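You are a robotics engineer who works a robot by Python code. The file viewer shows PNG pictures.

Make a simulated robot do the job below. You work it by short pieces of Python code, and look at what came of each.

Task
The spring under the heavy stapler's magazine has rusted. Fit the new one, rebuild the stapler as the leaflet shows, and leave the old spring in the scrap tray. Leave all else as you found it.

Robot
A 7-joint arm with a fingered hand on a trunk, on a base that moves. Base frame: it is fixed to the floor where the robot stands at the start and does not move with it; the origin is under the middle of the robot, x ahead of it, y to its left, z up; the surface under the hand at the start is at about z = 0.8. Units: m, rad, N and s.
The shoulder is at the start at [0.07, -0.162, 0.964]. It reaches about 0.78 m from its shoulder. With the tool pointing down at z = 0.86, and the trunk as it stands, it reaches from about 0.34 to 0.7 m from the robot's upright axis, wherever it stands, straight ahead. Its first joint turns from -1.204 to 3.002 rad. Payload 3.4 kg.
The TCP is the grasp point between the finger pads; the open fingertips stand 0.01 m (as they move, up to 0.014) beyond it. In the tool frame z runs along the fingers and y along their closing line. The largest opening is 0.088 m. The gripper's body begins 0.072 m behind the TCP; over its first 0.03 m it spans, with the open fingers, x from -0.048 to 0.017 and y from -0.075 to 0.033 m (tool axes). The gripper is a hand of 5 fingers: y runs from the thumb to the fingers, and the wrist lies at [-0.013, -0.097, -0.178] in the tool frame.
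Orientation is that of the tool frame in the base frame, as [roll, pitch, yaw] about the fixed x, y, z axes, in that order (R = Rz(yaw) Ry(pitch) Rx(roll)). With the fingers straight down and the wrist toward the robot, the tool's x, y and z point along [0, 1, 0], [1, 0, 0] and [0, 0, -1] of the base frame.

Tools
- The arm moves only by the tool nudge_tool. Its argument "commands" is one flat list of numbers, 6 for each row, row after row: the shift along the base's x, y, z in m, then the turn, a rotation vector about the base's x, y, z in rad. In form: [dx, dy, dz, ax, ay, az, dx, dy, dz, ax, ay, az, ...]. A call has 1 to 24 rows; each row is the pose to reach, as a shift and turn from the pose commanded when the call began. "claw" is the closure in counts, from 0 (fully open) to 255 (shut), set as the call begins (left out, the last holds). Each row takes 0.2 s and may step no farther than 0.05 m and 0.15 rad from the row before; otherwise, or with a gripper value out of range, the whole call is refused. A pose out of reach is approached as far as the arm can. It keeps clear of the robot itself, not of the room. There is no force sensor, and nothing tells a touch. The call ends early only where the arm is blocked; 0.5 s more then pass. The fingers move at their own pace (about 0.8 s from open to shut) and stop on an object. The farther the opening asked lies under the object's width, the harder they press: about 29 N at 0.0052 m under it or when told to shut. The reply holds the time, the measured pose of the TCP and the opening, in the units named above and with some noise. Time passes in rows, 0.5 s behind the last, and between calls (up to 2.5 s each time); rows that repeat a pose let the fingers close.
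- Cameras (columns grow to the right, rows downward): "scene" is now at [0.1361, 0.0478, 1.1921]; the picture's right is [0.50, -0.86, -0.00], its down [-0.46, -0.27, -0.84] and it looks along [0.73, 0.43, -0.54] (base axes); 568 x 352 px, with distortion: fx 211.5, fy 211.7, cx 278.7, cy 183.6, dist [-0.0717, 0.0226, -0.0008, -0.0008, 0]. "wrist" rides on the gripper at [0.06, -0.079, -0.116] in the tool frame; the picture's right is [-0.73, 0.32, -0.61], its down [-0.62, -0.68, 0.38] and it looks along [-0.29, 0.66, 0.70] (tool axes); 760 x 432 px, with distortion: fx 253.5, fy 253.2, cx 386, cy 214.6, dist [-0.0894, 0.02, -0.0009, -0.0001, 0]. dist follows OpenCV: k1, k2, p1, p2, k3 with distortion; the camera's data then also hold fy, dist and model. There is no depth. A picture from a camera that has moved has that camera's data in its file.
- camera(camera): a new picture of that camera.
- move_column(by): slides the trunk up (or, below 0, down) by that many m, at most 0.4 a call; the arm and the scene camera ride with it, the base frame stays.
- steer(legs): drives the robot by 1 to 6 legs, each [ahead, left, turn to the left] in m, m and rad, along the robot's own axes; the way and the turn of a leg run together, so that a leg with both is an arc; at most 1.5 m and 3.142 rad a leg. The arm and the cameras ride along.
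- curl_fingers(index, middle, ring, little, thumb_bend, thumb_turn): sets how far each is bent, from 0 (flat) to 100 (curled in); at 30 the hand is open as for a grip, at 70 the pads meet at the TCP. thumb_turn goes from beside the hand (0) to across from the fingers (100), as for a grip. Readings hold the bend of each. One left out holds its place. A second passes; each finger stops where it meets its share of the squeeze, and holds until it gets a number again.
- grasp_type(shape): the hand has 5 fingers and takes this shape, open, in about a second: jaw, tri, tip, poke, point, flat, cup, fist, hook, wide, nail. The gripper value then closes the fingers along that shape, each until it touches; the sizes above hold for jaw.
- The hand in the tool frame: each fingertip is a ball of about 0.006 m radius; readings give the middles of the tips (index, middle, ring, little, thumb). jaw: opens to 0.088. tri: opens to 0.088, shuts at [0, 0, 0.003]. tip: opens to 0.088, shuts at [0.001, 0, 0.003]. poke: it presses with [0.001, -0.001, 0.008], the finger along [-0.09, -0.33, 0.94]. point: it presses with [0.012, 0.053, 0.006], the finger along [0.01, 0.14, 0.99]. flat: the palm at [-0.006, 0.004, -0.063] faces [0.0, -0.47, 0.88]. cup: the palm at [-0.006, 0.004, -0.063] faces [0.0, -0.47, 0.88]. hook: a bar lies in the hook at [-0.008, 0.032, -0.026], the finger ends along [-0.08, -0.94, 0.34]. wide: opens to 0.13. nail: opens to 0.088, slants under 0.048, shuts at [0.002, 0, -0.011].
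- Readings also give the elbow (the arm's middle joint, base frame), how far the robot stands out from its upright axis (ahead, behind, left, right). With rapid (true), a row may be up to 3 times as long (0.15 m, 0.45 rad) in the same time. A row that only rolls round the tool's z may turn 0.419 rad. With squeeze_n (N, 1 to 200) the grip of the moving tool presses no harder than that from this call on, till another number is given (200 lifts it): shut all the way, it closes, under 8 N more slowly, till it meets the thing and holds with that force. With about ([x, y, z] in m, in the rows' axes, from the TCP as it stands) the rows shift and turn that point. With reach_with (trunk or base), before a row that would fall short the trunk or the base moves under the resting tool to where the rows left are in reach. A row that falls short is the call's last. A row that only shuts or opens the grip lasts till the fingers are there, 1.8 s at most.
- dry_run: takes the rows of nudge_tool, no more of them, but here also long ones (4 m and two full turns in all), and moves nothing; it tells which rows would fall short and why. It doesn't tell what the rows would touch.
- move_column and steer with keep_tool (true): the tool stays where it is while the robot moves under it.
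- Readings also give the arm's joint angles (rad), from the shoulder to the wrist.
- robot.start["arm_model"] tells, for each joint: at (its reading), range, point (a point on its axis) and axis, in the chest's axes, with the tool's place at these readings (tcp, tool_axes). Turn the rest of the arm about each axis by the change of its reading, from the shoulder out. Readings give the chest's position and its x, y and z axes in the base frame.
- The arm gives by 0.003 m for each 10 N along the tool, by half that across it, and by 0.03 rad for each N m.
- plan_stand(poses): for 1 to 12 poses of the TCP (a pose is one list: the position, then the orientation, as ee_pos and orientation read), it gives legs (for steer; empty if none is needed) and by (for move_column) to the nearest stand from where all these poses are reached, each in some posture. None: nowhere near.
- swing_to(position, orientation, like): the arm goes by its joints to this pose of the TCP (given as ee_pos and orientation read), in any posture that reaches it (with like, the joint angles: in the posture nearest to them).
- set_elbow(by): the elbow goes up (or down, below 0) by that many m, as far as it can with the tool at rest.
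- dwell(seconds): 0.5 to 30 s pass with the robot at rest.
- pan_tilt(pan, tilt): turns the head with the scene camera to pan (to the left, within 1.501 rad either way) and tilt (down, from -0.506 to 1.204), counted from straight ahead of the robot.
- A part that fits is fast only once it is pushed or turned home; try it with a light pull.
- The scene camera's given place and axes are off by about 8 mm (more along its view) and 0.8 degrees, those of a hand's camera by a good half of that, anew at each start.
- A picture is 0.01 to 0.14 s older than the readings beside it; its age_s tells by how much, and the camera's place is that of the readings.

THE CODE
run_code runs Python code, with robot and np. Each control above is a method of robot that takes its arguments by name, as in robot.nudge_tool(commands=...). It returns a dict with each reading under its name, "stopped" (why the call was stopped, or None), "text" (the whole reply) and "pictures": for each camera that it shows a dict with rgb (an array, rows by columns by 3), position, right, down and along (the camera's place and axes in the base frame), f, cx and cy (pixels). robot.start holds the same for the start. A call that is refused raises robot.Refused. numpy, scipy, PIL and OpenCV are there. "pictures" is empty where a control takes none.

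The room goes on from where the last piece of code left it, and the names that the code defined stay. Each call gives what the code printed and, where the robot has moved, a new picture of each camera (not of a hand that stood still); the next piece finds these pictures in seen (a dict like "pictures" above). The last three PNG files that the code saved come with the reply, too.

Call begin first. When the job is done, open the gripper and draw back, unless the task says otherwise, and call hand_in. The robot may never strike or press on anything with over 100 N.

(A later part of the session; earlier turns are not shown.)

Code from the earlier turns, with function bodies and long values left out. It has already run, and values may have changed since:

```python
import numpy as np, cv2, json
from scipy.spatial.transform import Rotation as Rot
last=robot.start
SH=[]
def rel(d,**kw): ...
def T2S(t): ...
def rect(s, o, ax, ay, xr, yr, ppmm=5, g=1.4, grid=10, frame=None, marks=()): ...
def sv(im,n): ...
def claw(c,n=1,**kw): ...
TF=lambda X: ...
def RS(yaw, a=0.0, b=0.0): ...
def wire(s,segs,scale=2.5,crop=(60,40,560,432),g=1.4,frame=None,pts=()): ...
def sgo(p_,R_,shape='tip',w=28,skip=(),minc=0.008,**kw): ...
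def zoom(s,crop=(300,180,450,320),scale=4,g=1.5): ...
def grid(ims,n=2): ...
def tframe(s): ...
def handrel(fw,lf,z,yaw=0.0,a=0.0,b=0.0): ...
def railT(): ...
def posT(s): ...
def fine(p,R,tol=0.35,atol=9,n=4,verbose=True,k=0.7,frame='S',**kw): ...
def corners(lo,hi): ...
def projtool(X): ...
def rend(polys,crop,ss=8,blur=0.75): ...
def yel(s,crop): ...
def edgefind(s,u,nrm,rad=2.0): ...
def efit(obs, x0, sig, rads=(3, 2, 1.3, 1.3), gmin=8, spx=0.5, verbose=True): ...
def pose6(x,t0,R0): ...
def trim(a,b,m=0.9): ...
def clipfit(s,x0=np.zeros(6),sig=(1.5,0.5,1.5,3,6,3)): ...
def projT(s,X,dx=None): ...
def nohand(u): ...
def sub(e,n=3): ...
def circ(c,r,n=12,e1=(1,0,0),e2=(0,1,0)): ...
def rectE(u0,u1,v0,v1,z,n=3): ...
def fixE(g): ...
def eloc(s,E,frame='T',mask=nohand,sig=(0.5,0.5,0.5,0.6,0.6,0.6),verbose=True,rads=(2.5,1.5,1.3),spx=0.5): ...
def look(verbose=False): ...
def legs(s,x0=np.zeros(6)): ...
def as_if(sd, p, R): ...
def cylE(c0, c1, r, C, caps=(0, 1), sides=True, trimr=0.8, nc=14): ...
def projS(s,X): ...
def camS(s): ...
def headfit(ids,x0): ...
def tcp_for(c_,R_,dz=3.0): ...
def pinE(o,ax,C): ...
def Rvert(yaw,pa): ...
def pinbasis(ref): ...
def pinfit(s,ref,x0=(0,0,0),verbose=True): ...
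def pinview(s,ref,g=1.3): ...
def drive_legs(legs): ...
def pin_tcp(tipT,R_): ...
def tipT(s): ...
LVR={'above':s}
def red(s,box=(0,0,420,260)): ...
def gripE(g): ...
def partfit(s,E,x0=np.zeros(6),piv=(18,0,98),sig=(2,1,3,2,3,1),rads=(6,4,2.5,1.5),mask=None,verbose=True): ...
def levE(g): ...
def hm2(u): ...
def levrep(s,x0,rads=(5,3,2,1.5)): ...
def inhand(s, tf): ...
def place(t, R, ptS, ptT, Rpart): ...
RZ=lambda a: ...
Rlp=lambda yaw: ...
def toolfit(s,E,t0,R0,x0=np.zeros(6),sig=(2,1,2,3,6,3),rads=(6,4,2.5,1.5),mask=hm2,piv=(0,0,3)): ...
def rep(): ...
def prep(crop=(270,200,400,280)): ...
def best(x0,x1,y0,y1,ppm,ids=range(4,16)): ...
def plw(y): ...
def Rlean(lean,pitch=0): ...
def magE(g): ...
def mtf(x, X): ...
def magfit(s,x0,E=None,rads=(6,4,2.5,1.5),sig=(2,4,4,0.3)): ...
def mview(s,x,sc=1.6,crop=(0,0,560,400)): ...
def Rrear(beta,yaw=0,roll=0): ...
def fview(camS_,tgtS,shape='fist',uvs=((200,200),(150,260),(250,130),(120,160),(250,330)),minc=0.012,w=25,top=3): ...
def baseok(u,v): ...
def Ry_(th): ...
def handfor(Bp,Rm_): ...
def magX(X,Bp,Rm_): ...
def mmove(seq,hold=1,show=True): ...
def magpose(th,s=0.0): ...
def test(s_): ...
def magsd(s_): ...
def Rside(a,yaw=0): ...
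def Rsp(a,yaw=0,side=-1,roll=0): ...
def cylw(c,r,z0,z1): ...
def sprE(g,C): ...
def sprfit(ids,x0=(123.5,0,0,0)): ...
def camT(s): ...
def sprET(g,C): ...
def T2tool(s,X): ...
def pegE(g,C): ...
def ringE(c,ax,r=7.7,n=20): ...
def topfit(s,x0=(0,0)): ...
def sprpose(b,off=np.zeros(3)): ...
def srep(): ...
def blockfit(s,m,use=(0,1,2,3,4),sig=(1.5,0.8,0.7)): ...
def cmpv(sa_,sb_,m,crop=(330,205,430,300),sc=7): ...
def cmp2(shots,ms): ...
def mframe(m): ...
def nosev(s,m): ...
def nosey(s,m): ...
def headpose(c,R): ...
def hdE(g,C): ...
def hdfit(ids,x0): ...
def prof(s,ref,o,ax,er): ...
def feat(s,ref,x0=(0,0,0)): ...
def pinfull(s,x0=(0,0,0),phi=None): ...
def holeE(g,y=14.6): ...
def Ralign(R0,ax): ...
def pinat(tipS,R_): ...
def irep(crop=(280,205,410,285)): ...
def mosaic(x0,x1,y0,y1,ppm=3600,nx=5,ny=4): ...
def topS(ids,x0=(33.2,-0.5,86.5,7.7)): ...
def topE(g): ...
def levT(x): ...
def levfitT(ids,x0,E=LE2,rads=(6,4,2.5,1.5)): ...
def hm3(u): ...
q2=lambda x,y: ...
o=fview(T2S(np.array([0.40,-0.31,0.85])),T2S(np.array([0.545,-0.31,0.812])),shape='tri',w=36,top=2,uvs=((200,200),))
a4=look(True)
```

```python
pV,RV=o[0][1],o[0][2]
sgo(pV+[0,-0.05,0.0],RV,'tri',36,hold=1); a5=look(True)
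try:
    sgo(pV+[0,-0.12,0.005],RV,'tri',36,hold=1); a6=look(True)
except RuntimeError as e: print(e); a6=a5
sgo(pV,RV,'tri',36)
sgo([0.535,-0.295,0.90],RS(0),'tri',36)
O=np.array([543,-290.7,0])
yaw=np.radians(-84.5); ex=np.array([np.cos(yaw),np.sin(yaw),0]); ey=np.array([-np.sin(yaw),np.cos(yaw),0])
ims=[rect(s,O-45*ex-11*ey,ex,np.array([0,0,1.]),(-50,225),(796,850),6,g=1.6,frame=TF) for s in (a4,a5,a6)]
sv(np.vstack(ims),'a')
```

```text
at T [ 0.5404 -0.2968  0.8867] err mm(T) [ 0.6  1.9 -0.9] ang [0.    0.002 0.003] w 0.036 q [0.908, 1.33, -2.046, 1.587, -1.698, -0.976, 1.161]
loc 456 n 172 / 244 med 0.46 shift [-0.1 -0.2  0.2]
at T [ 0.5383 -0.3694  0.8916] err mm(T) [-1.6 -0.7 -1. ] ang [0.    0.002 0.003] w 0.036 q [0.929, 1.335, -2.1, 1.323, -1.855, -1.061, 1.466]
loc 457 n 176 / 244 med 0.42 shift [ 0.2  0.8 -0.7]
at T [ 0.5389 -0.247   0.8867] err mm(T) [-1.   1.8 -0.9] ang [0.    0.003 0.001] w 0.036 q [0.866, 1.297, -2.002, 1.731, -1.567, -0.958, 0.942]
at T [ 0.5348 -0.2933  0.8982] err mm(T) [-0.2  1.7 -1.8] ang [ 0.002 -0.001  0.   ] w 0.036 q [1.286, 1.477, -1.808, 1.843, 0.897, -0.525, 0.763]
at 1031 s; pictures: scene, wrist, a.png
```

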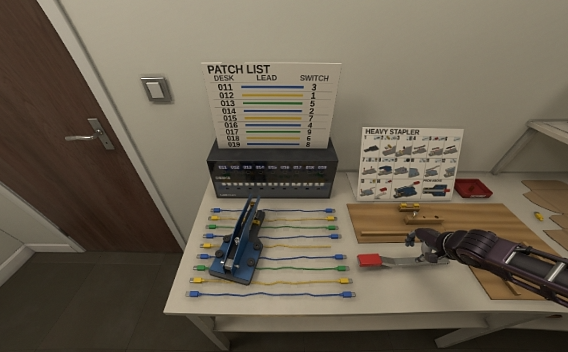

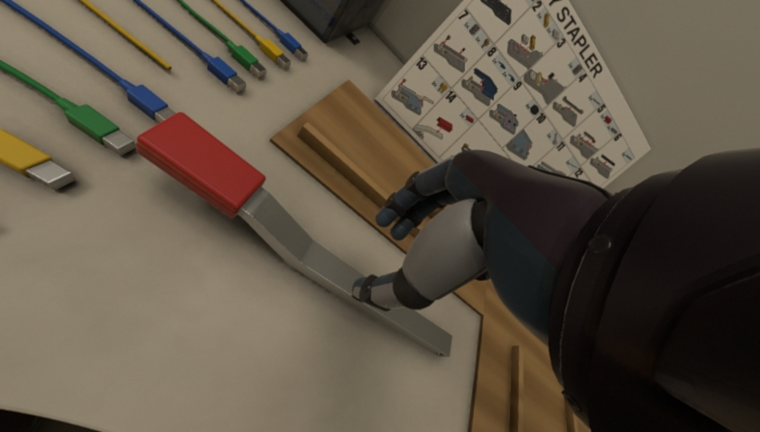

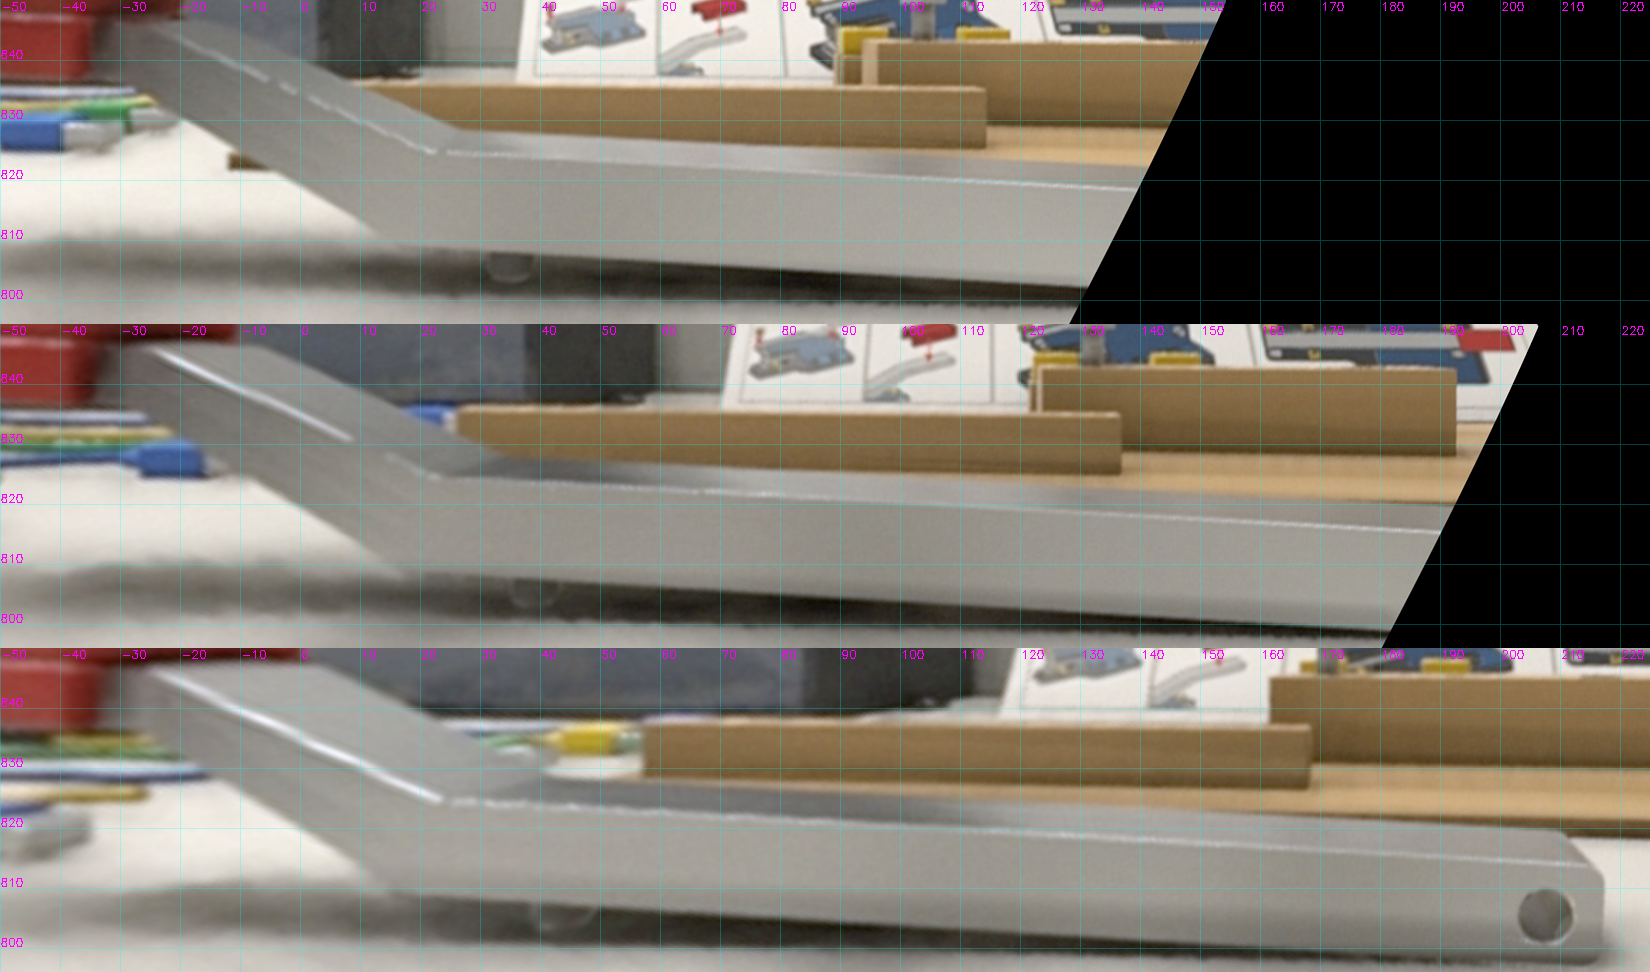

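```python
def levS(h):
    hw,zt,zb,xn,xk,zr1,zq0,zq1,gx0,gx1,gw,gzt,gzb,xb=h
    D={}
    D['farTop']=sub([(xk+3,hw,zt),(xn-6,hw,zt)],8)
    D['nearBot']=sub([(20,-hw,zb),(xn-6,-hw,zb)],8)
    D['rampFar']=sub([(-26,hw,zr1),(xk-3,hw,zt+(zr1-zt)*3/(xk+26))],3)
    D['rampNear']=sub([(-24,-hw,zq0),(10,-hw,zq1)],3)
    D['grip']=sub(trim((gx0,gw,gzt),(gx1,gw,gzt),4),3)+sub(trim((gx0,-gw,gzb),(gx1,-gw,gzb),4),3)+[trim((gx0,gw,gzt),(gx0,-gw,gzt),4),trim((gx1,gw,gzt),(gx1,-gw,gzt),4),trim((gx0,-gw,gzt),(gx0,-gw,gzb),3),trim((gx1,-gw,gzt),(gx1,-gw,gzb),3)]
    D['noseTop']=[[(xn-1,hw-3,zt-0.5),(xn-1,-hw+3,zt-0.5)]]
    D['noseSide']=[[(xn,-hw,zt-3),(xn,-hw,zb+3)]]
    D['hole']=list(holeE([205,94.9,4.5],-hw))
    return D
def cat(D,ks): return np.array([e for k in ks for e in D[k]],float)
h0=[11,103,87,214.5,20,123,105.5,89,-105.6,-37.8,16.5,128.6,112.2,33]
TOPV=['farTop','nearBot','rampFar','rampNear','grip','noseTop']; SIDEV=['farTop','nearBot','rampFar','rampNear','noseSide','hole']
V=[(189,TOPV),(190,TOPV),(452,TOPV),(453,['farTop','rampFar','noseTop']),(454,TOPV),(455,SIDEV),(456,SIDEV),(457,SIDEV)]
def mk(i,ks): return (SH[i],lambda x:projT(SH[i],levT(x[:6])[0](cat(levS(x[6:]),ks).reshape(-1,3))).reshape(-1,2,2),hm3)
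x0=[542.3,-293,2.6,3.2,0,825]+h0
xx=efit([mk(*v) for v in V],x0,[2,2,1,1,1,2]+[0.3,1,1,2,2,2,2,2,2,2,1,2,2,1],rads=(5,3,2,1.3,1.3),gmin=5)
sv(grid([wire(SH[i],list(levT(xx[:6])[0](cat(levS(xx[6:]),ks).reshape(-1,3)).reshape(-1,2,3)),1.8,(0,30,520,400),1.5,frame=TF) for i,ks in (V[0],V[4],V[5],V[7])]),'a')
```

```text
fit [ 543.13 -292.22    2.61    2.51    1.79  823.34   11.72  102.35   86.8   214.03   20.12  120.25  107.53   90.21 -104.94  -37.82   16.75  128.27  114.34
   33.  ] sd [0.03 0.09 0.03 0.02 0.22 0.12 0.04 0.14 0.11 0.12 0.34 0.17 0.19 0.17 0.12 0.11 0.07 0.18 0.29 1.  ] n 3249 med 0.18
at 1031 s; pictures: a.png
```

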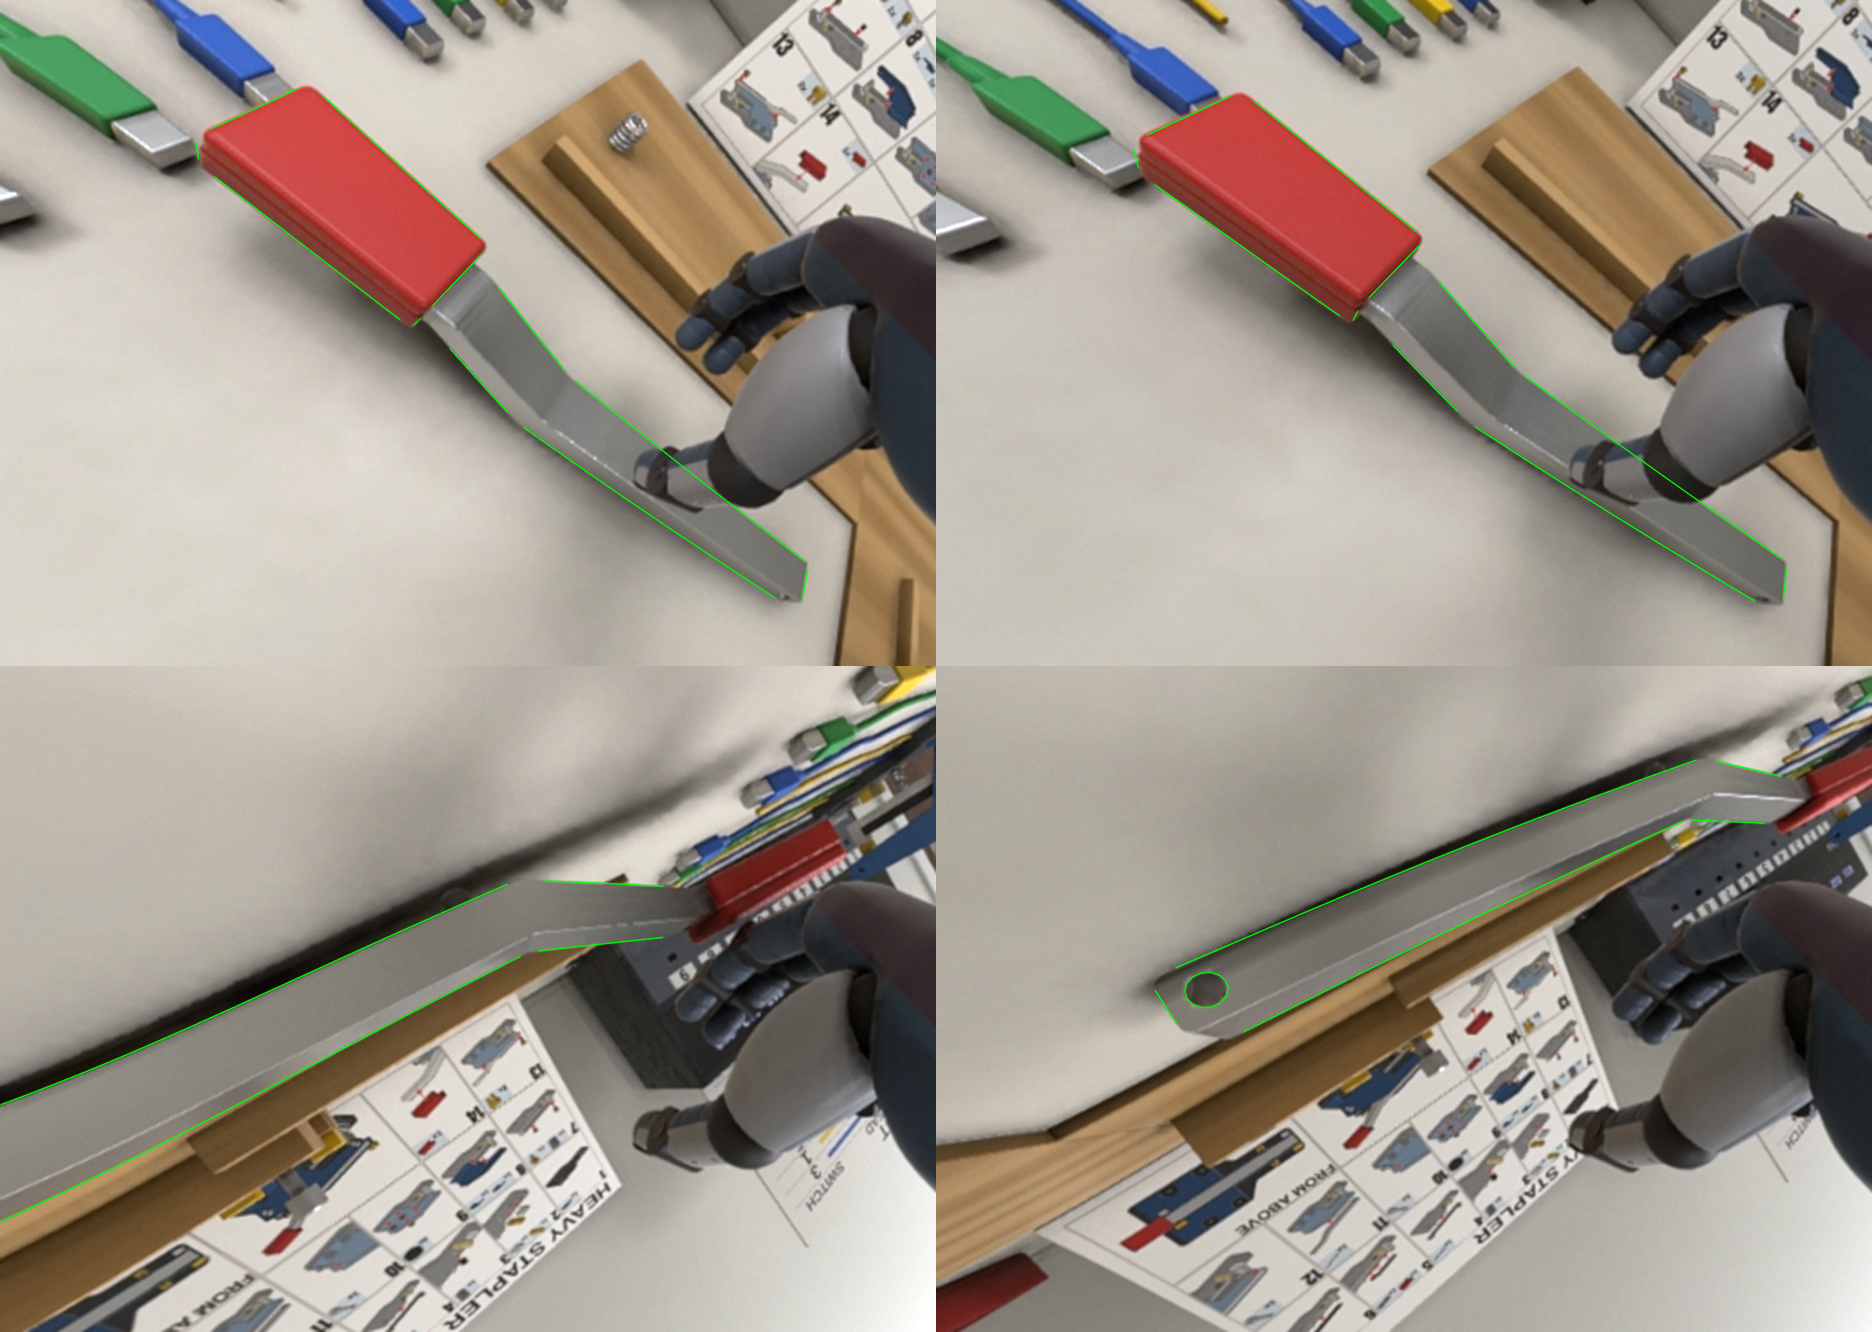

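```python
LH=xx[6:]; LD=levS(LH); xL=xx[:6]; fT,RLt=levT(xL)
ims=[rect(s,np.zeros(3),np.array([1.,0,0]),np.array([0,0,1.]),(15,55),(74,95),14,g=2.4,grid=5,frame=lambda X:fT(X)/1000) for s in (a4,a5,a6)]
LEh=cat(LD,TOPV); LEs=cat(LD,['rampFar','rampNear','grip'])
def lw(s,tf,E=LEh,sc=2,crop=(60,0,560,432)): return wire(s,list(tf(E.reshape(-1,3)).reshape(-1,2,3)),sc,crop,1.5)
out=[]
for k in ['above','pre']:
    x,tf=partfit(LVR[k],LEs,sig=(2,0.5,1,0.5,0.5,0.2),mask=hm3); print(k,tf([205,0,94.9]).round(1),tf([33,0,87]).round(1)); out.append(lw(LVR[k],tf))
x,tf=partfit(LVR['free'],LEh,x0=[-24,0,70,0,4,0],mask=hm2); out.append(lw(LVR['free'],tf))
x,tf=partfit(LVR['pre2'],LEs,x0=[-24,0,0,0,0,0],sig=(2,0.5,1,0.5,0.5,0.2),mask=hm3); out.append(lw(LVR['pre2'],tf))
sv(np.hstack(ims),'a'); sv(grid(out),'b')
```

```text
fit [ 0.36 -0.38  2.32  0.67 -0.11  0.36] sd [0.1  0.25 0.33 0.32 0.17 0.12] n 286 med 0.11
above [205.4   0.8  97.6] [33.4 -0.2 89.3]
fit [ 0.19 -0.72  1.65  1.45  0.05  0.29] sd [0.08 0.24 0.27 0.25 0.14 0.11] n 306 med 0.15
pre [205.2   0.3  96.4] [33.2 -0.4 88.6]
fit [-25.28  -1.3   71.49 -14.23   3.15   1.94] sd [0.09 0.15 0.17 0.17 0.07 0.07] n 401 med 0.25
fit [-25.68  -0.34  -1.14   0.27   1.05  -0.08] sd [0.14 0.27 0.3  0.34 0.13 0.13] n 208 med 0.47
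at 1031 s; pictures: a.png, b.png
```

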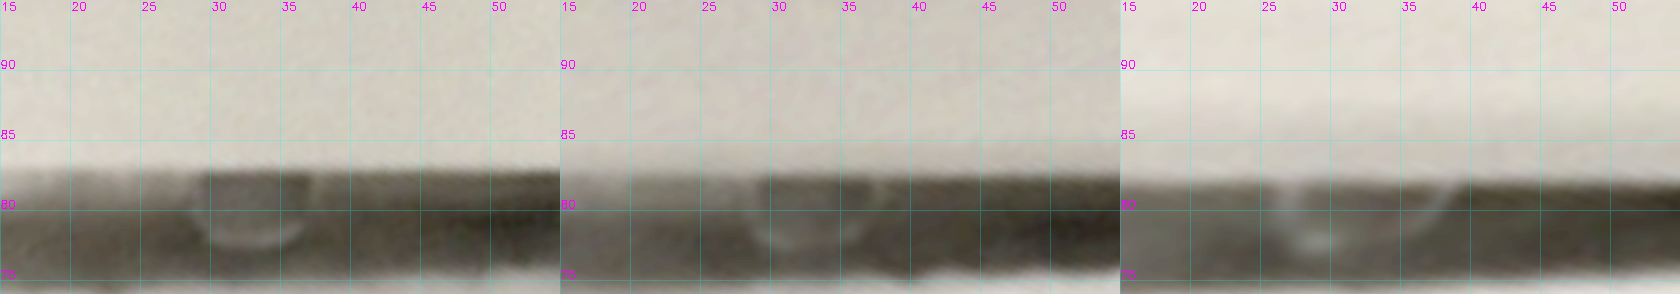

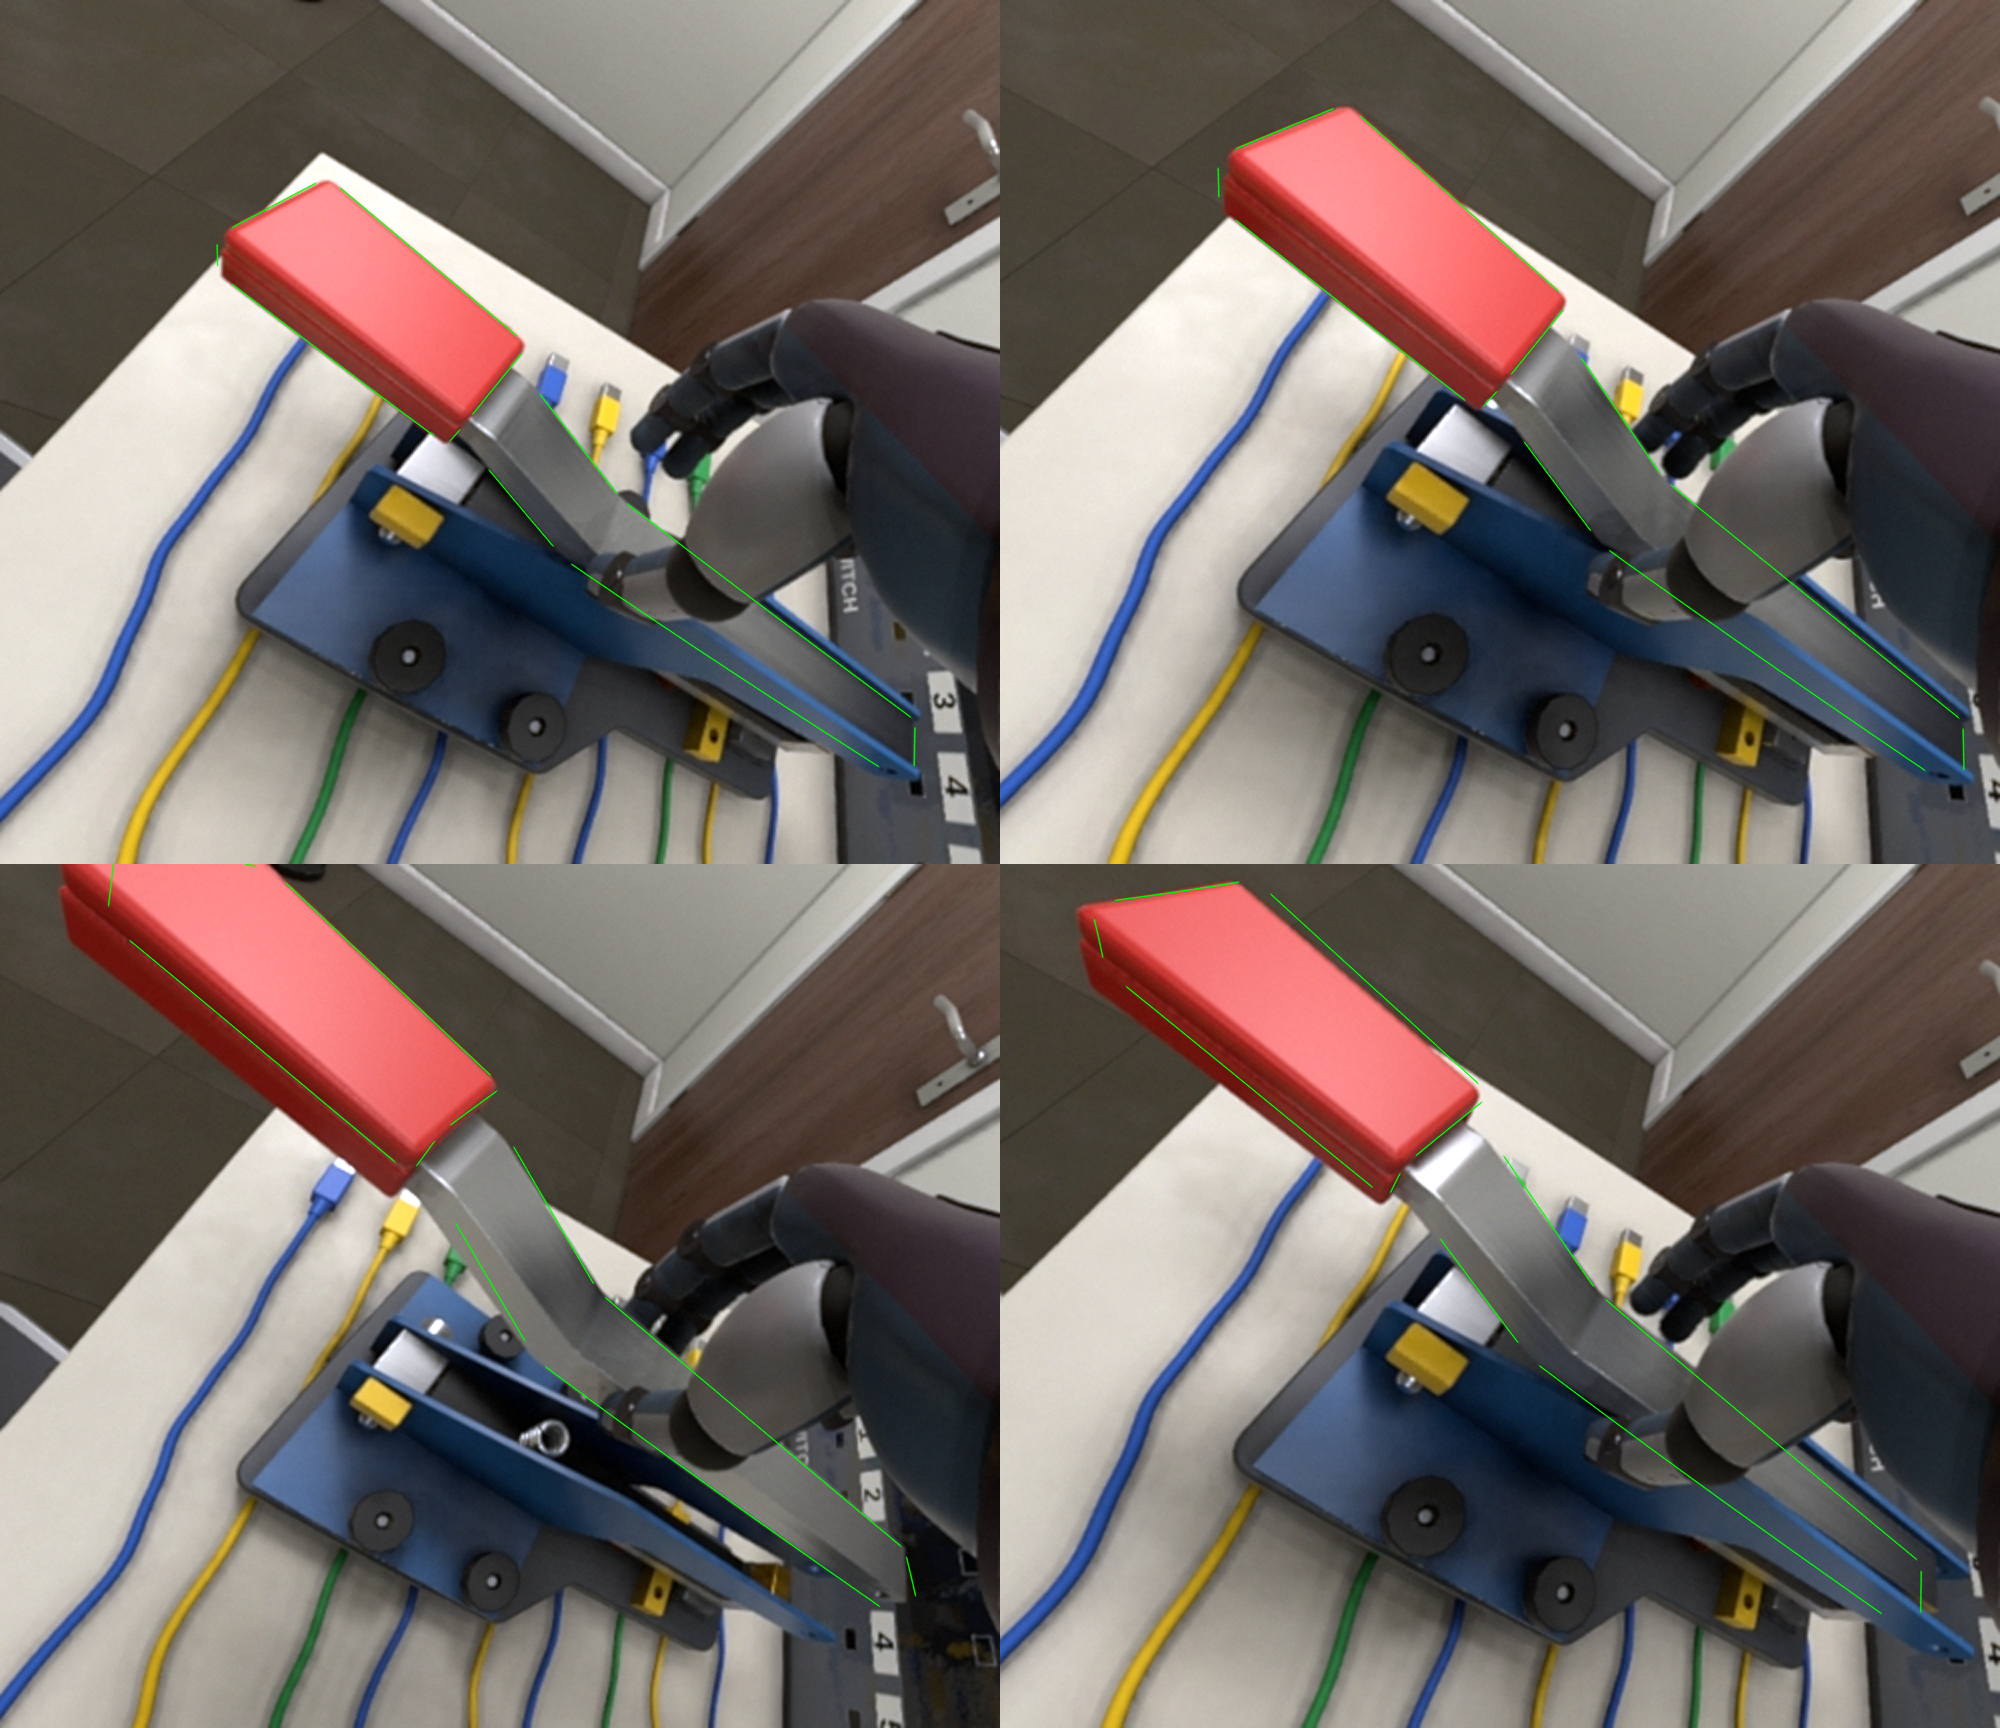

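```python
def redshot(s):
    im=s['rgb'].astype(float); r=(im[...,0]-im[...,1])/(im[...,0]+im[...,1]+12); m=np.clip((r-0.12)/0.2,0,1)*(im[...,2]>0.55*im[...,1])
    return {**{k:s[k] for k in ('position','right','down','along','f','fy','cx','cy','dist','id')},'rgb':np.repeat((m*200).astype(np.uint8)[...,None],3,2)}
LG=cat(LD,['grip'])[[0,1,2,3,4,5,6,7,9]]
LO_=cat(LD,['farTop','nearBot','rampFar','rampNear','noseTop'])
def ltf(x,X,piv=np.array([45,0,98.])): return (np.array(X,float)-piv)@Rot.from_rotvec(np.radians(x[3:])).as_matrix().T+piv+x[:3]
def levfit(s,x0,sig=(2,1,2,3,3,1.5),E=None,mask=hm2,proj_=None,verbose=True):
    E=LO_ if E is None else E; sr=redshot(s); pr_=proj_ or (lambda X:projS(s,X))
    oG=(sr,lambda x:pr_(ltf(x,LG.reshape(-1,3))).reshape(-1,2,2),None); oO=(s,lambda x:pr_(ltf(x,E.reshape(-1,3))).reshape(-1,2,2),mask)
    x=efit([oG],x0,sig,rads=(22,14,8,4),verbose=False,spx=4)
    return efit([oG,oO],x,sig,rads=(4,2.5,1.5,1.3),gmin=5,verbose=verbose)
out=[]
for k,x0,E in [('pre',[0,0,0,0,0,0],cat(LD,['rampFar','rampNear'])),('free',[-24,0,70,0,4,0],None),('pre2',[-24,0,0,0,0,0],cat(LD,['rampFar','rampNear']))]:
    x=levfit(LVR[k],np.array(x0,float),E=E); out.append(lw(LVR[k],lambda X:ltf(x,X),np.vstack([LG,LO_]))); print(k,ltf(x,[205,0,94.9]).round(1),ltf(x,[33,0,87]).round(1))
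out.append(zoom(redshot(LVR['free']),(60,0,560,432),2,1))
sv(grid(out),'b')
```

```text
fit [-0.26  0.79 -0.3   3.14  1.37  0.79] sd [0.14 0.47 0.52 0.36 0.23 0.18] n 305 med 0.22
pre [204.6   3.3  90.8] [32.5  1.2 87. ]
fit [-24.29  -3.42  72.76   0.59   5.25   2.91] sd [0.06 0.13 0.13 0.35 0.05 0.1 ] n 450 med 0.19
free [179.5   4.8 153.1] [  7.8  -3.9 160.9]
fit [-24.55  -1.32   0.48   1.83   0.88   1.28] sd [0.15 0.38 0.43 0.31 0.15 0.12] n 341 med 0.3
pre2 [180.3   2.4  93. ] [ 8.3 -1.2 87.7]
at 1031 s; pictures: b.png
```

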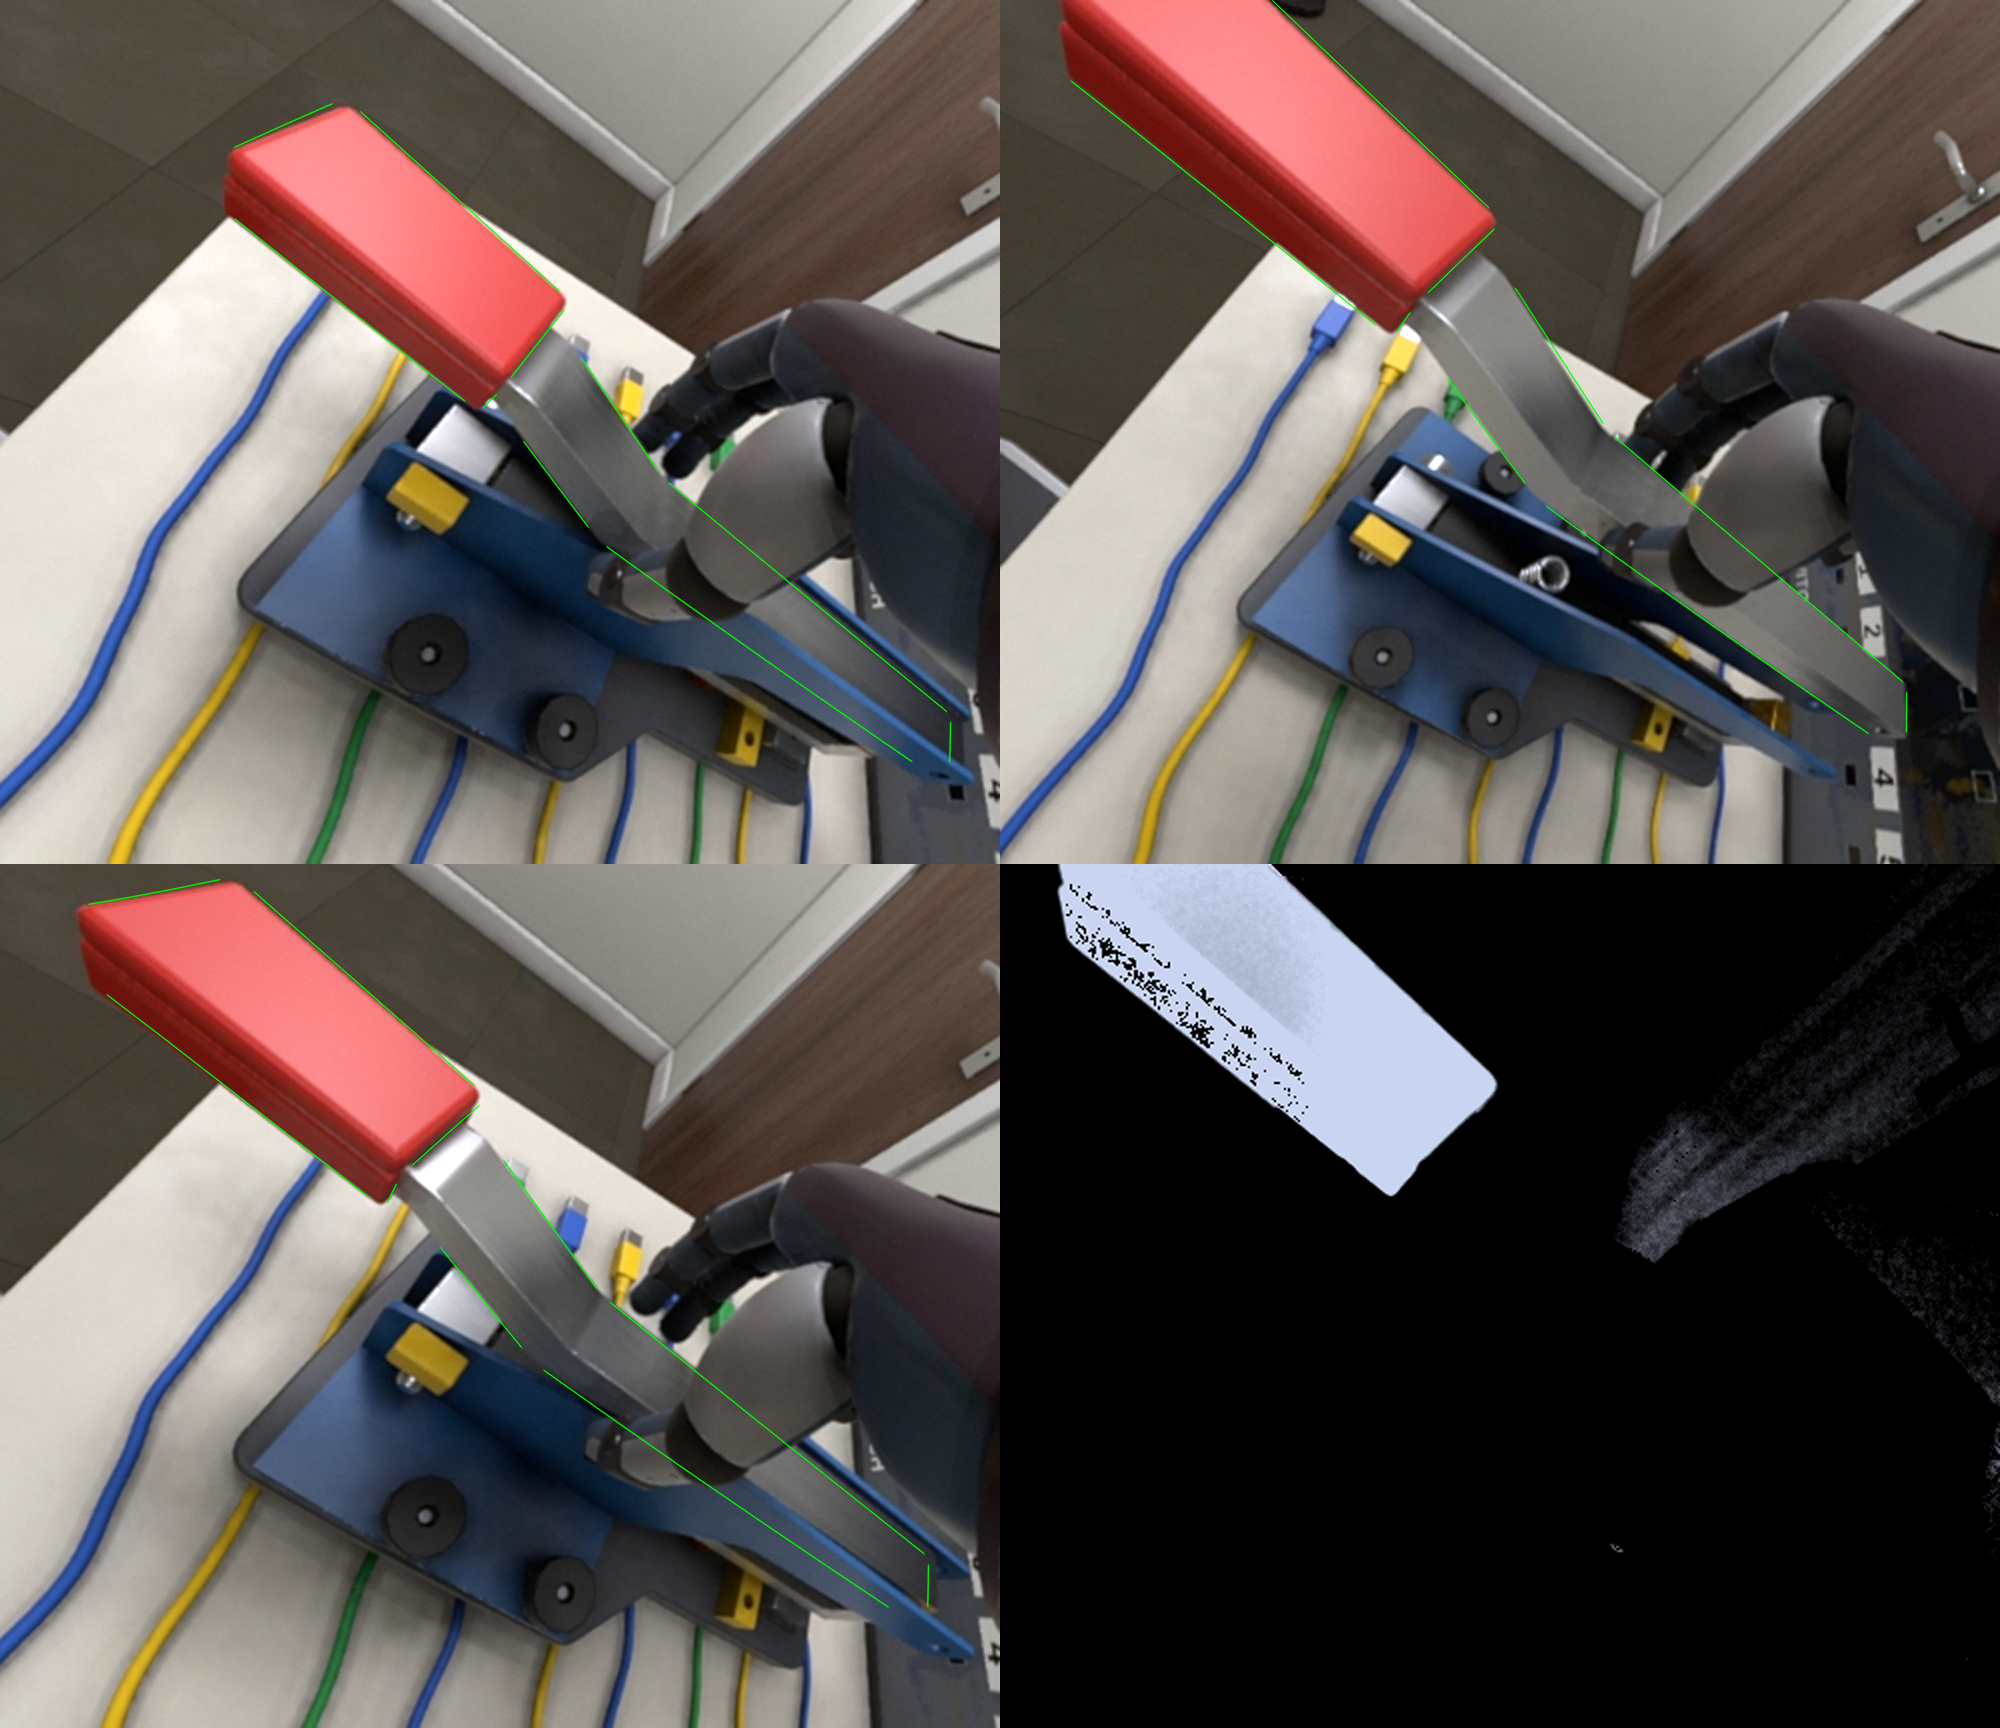

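```python
for i in (159,177,178,183,184,185): print(i,(np.array(SH[i]['fingertips'])[[0,1,4]]*1000).round(1).tolist(),SH[i]['time_s'])
RtL=np.array([[-1.,0,0],[0,1,0],[0,0,-1]])   # tool axes in lever frame
RLt0=Rot.from_euler('z',np.radians(-90+xL[2])).as_matrix()@Rot.from_euler('y',np.radians(xL[3])).as_matrix()
Rg=RLt0@RtL; pg=fT([48,0,101.5])/1000; print(pg,Rg.round(3))
sgo(pg+[0,0,0.025],Rg,'tri',36,skip=('lever',)); s=fine(pg+[0,0,0.025],Rg,tol=0.8,n=2,frame='T')
s=fine(pg,Rg,tol=0.5,n=4,frame='T'); LVR['tpre']=s
sv(wire(s,list(fT(np.vstack([LG,LO_]).reshape(-1,3)).reshape(-1,2,3)),2.6,(60,0,560,432),1.5,frame=TF),'a')
```

```text
159 [[3.6, 14.5, 3.1], [-4.3, 14.1, 2.7], [-0.3, -15.0, 1.8]] 420.6
177 [[7.9, 13.7, 2.6], [-6.1, 16.7, 3.3], [-0.1, -15.3, 1.6]] 441.0
178 [[7.7, 15.3, 4.0], [-6.1, 16.7, 3.3], [-0.1, -15.3, 1.6]] 441.7
183 [[8.9, 13.9, 3.7], [-5.3, 14.7, 2.7], [0.1, -15.9, 2.5]] 447.7
184 [[7.7, 13.4, 3.5], [-9.1, 12.6, 2.5], [1.1, -15.6, 1.8]] 453.4
185 [[7.4, 12.8, 2.9], [-7.9, 13.6, 4.5], [0.4, -15.4, 2.3]] 458.6
[ 0.5433 -0.2952  0.8222] [[-0.046  0.999 -0.002]
 [ 0.998  0.046  0.044]
 [ 0.044  0.    -0.999]]
at T [ 0.5433 -0.294   0.8465] err mm(T) [ 0.   1.2 -0.7] ang [ 0.002 -0.001  0.002] w 0.036 q [1.182, 1.365, -1.854, 1.655, 0.929, -0.319, 0.726]
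 fine 458 n 329 errT [-0.11  0.84 -0.57] [ 1.  -1.5 -1.1]
 fine 459 n 320 errT [-0.21  0.81 -0.44] [ 1.1 -1.5 -1.1]
 fine 460 n 279 errT [ 0.58  2.09 -0.36] [ 1.5 -1.3 -1. ]
 fine 461 n 288 errT [ 0.39 -0.31  0.2 ] [ 0.1 -1.6 -0.8]
at 1034 s; pictures: scene, wrist, a.png
```

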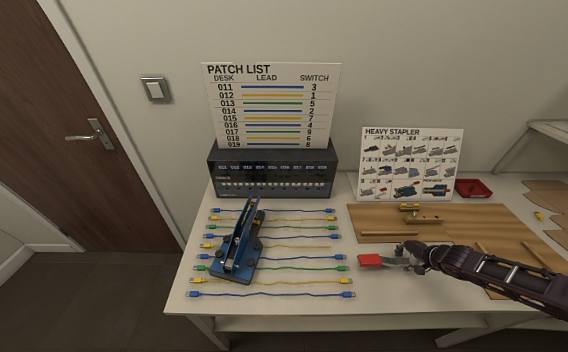

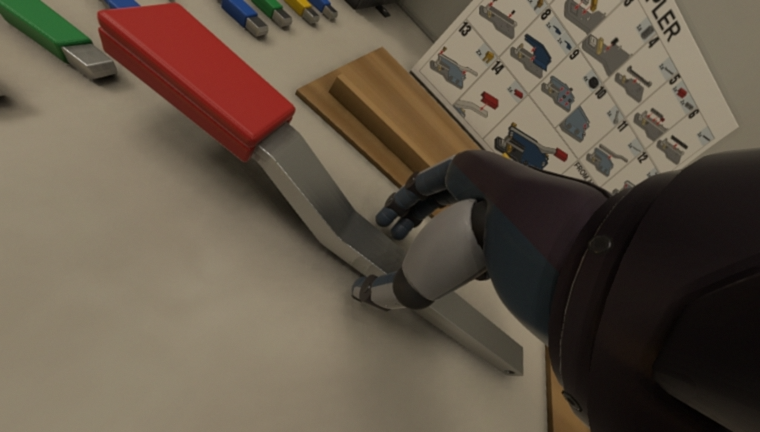

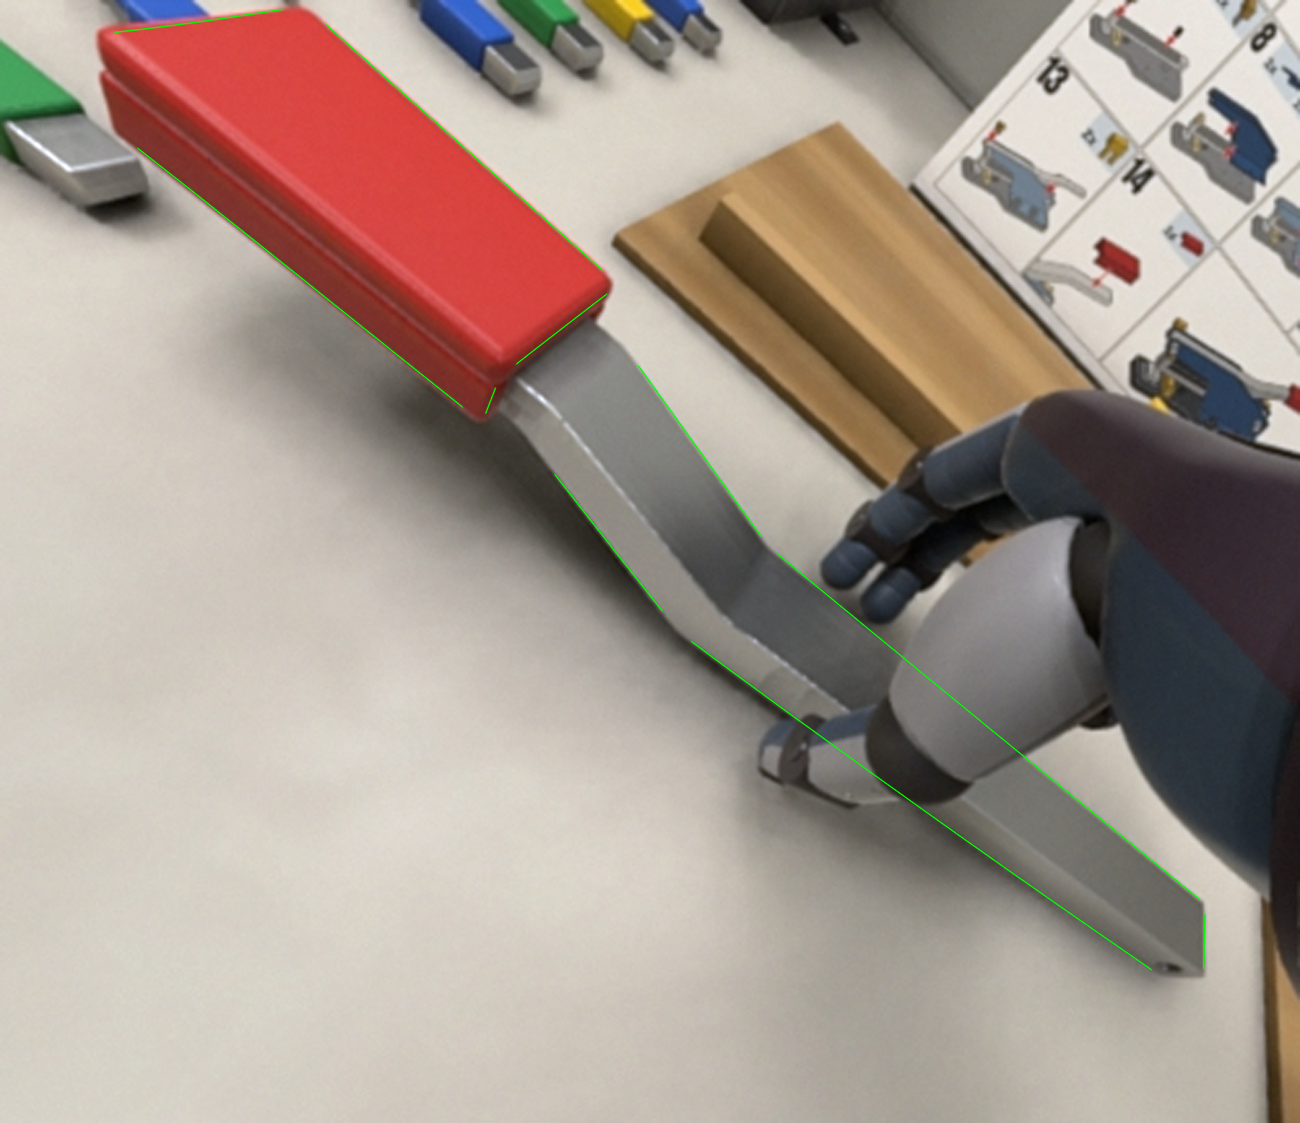

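```python
def tune(s,E,f2T,mask=None,rad=3.0):
    out=[]; C=camT(s)
    for a,b in E:
        ts=np.linspace(0.05,0.95,14); X=a+(b-a)*ts[:,None]; U=projT(s,f2T(X))
        d=U[-1]-U[0]; n_=np.array([-d[1],d[0]])/np.linalg.norm(d)
        if mask and not all(mask(u) for u in U): out.append([a,b]); continue
        o=edgefind(s,U,np.tile(n_,(14,1)),rad); ok=o[:,1]>5
        if ok.sum()<8 or np.std(o[ok,0])>0.6: print('drop',a.round(0),b.round(0),ok.sum(),np.std(o[:,0]).round(2)); continue
        off=np.median(o[ok,0]); m=(a+b)/2; Rm=np.array([f2T(m+e)-f2T(m) for e in np.eye(3)]).T; v=Rm.T@(f2T(m)-C)
        w=np.cross(b-a,v); w/=np.linalg.norm(w); k=(projT(s,f2T(np.array([m+w])))[0]-projT(s,f2T(np.array([m])))[0])@n_
        out.append([a+w*off/k,b+w*off/k])
    return np.array(out)
s=LVR['tpre']
LGt=tune(s,LG,fT); LOt=tune(s,LO_,fT,hm3,1.5)
G0=np.array([48,0,101.5])
def hfit(s,x0,sig=(2,0.7,2,3,3,1.5),E=None,verbose=False,coarse=True):
    pr_=lambda X:projtool((X-G0)@RtL); E=LOt if E is None else E; x=np.array(x0,float)
    if coarse: x=efit([(redshot(s),lambda x:pr_(ltf(x,LG.reshape(-1,3))).reshape(-1,2,2),None)],x0,np.array(sig)*[0.3,0.3,0.3,0.2,1,1],rads=(22,14,8,4),verbose=False,spx=4)
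    EE=np.vstack([LGt,E]); xa=efit([(s,lambda x:pr_(ltf(x,EE.reshape(-1,3))).reshape(-1,2,2),hm2)],x,sig,rads=(4,2.5,1.5,1.3),gmin=5,verbose=verbose)
    return xa
def l2S(s,x): return lambda X:T2S(tframe(s)((ltf(x,X)-G0)@RtL))
def hw_(s,x,sc=2,crop=(60,0,560,432),E=None): return wire(s,list(((ltf(x,(np.vstack([LGt,LOt]) if E is None else E).reshape(-1,3))-G0)@RtL).reshape(-1,2,3)),sc,crop,1.5,frame=tframe(s))
def ft(s): return (np.array(s['fingertips'])[[0,1,4]]*1000).round(1).tolist()
xh=hfit(s,np.zeros(6),verbose=True)
claw(180,3); claw(255,6,squeeze_n=25); s=look(); LVR['tg0']=s; xh=hfit(s,xh,verbose=True); print(ft(s),last['grip_width']); ims=[hw_(s,xh)]
rel([0,0,0.004],hold=1,quiet=True); rel([0,0,0.006],hold=1,quiet=True); rel([0,0,0.02],hold=1,quiet=True)
s=look(); xh=hfit(s,xh,verbose=True); print(ft(s)); ims.append(hw_(s,xh))
sv(grid(ims),'a')
```

```text
drop [-62. -17. 114.] [-42. -17. 114.] 14 0.68
drop [-105.   13.  128.] [-105.  -13.  128.] 14 0.74
drop [-38.  13. 128.] [-38. -13. 128.] 13 0.73
drop [-38. -17. 125.] [-38. -17. 117.] 8 1.13
drop [161. -12.  87.] [185. -12.  87.] 7 0.21
fit [ 0.07 -0.49 -0.1   0.87  0.1   0.21] sd [0.2  0.1  0.11 0.28 0.06 0.07] n 419 med 0.06
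fit [ 0.1  -0.47  0.37  1.22  0.02  1.07] sd [0.2  0.1  0.11 0.28 0.06 0.07] n 419 med 0.06
[[7.9, 14.1, 2.5], [-8.1, 14.1, 3.2], [-0.1, -15.1, 2.3]] 0.0143
fit [-0.76 -1.04  0.27  0.74  6.48  5.26] sd [0.22 0.1  0.13 0.29 0.05 0.09] n 402 med 0.16
[[7.6, 13.0, 3.2], [-2.4, 14.5, 4.3], [-0.1, -15.1, 2.3]]
at 1039 s; pictures: scene, wrist, a.png
```

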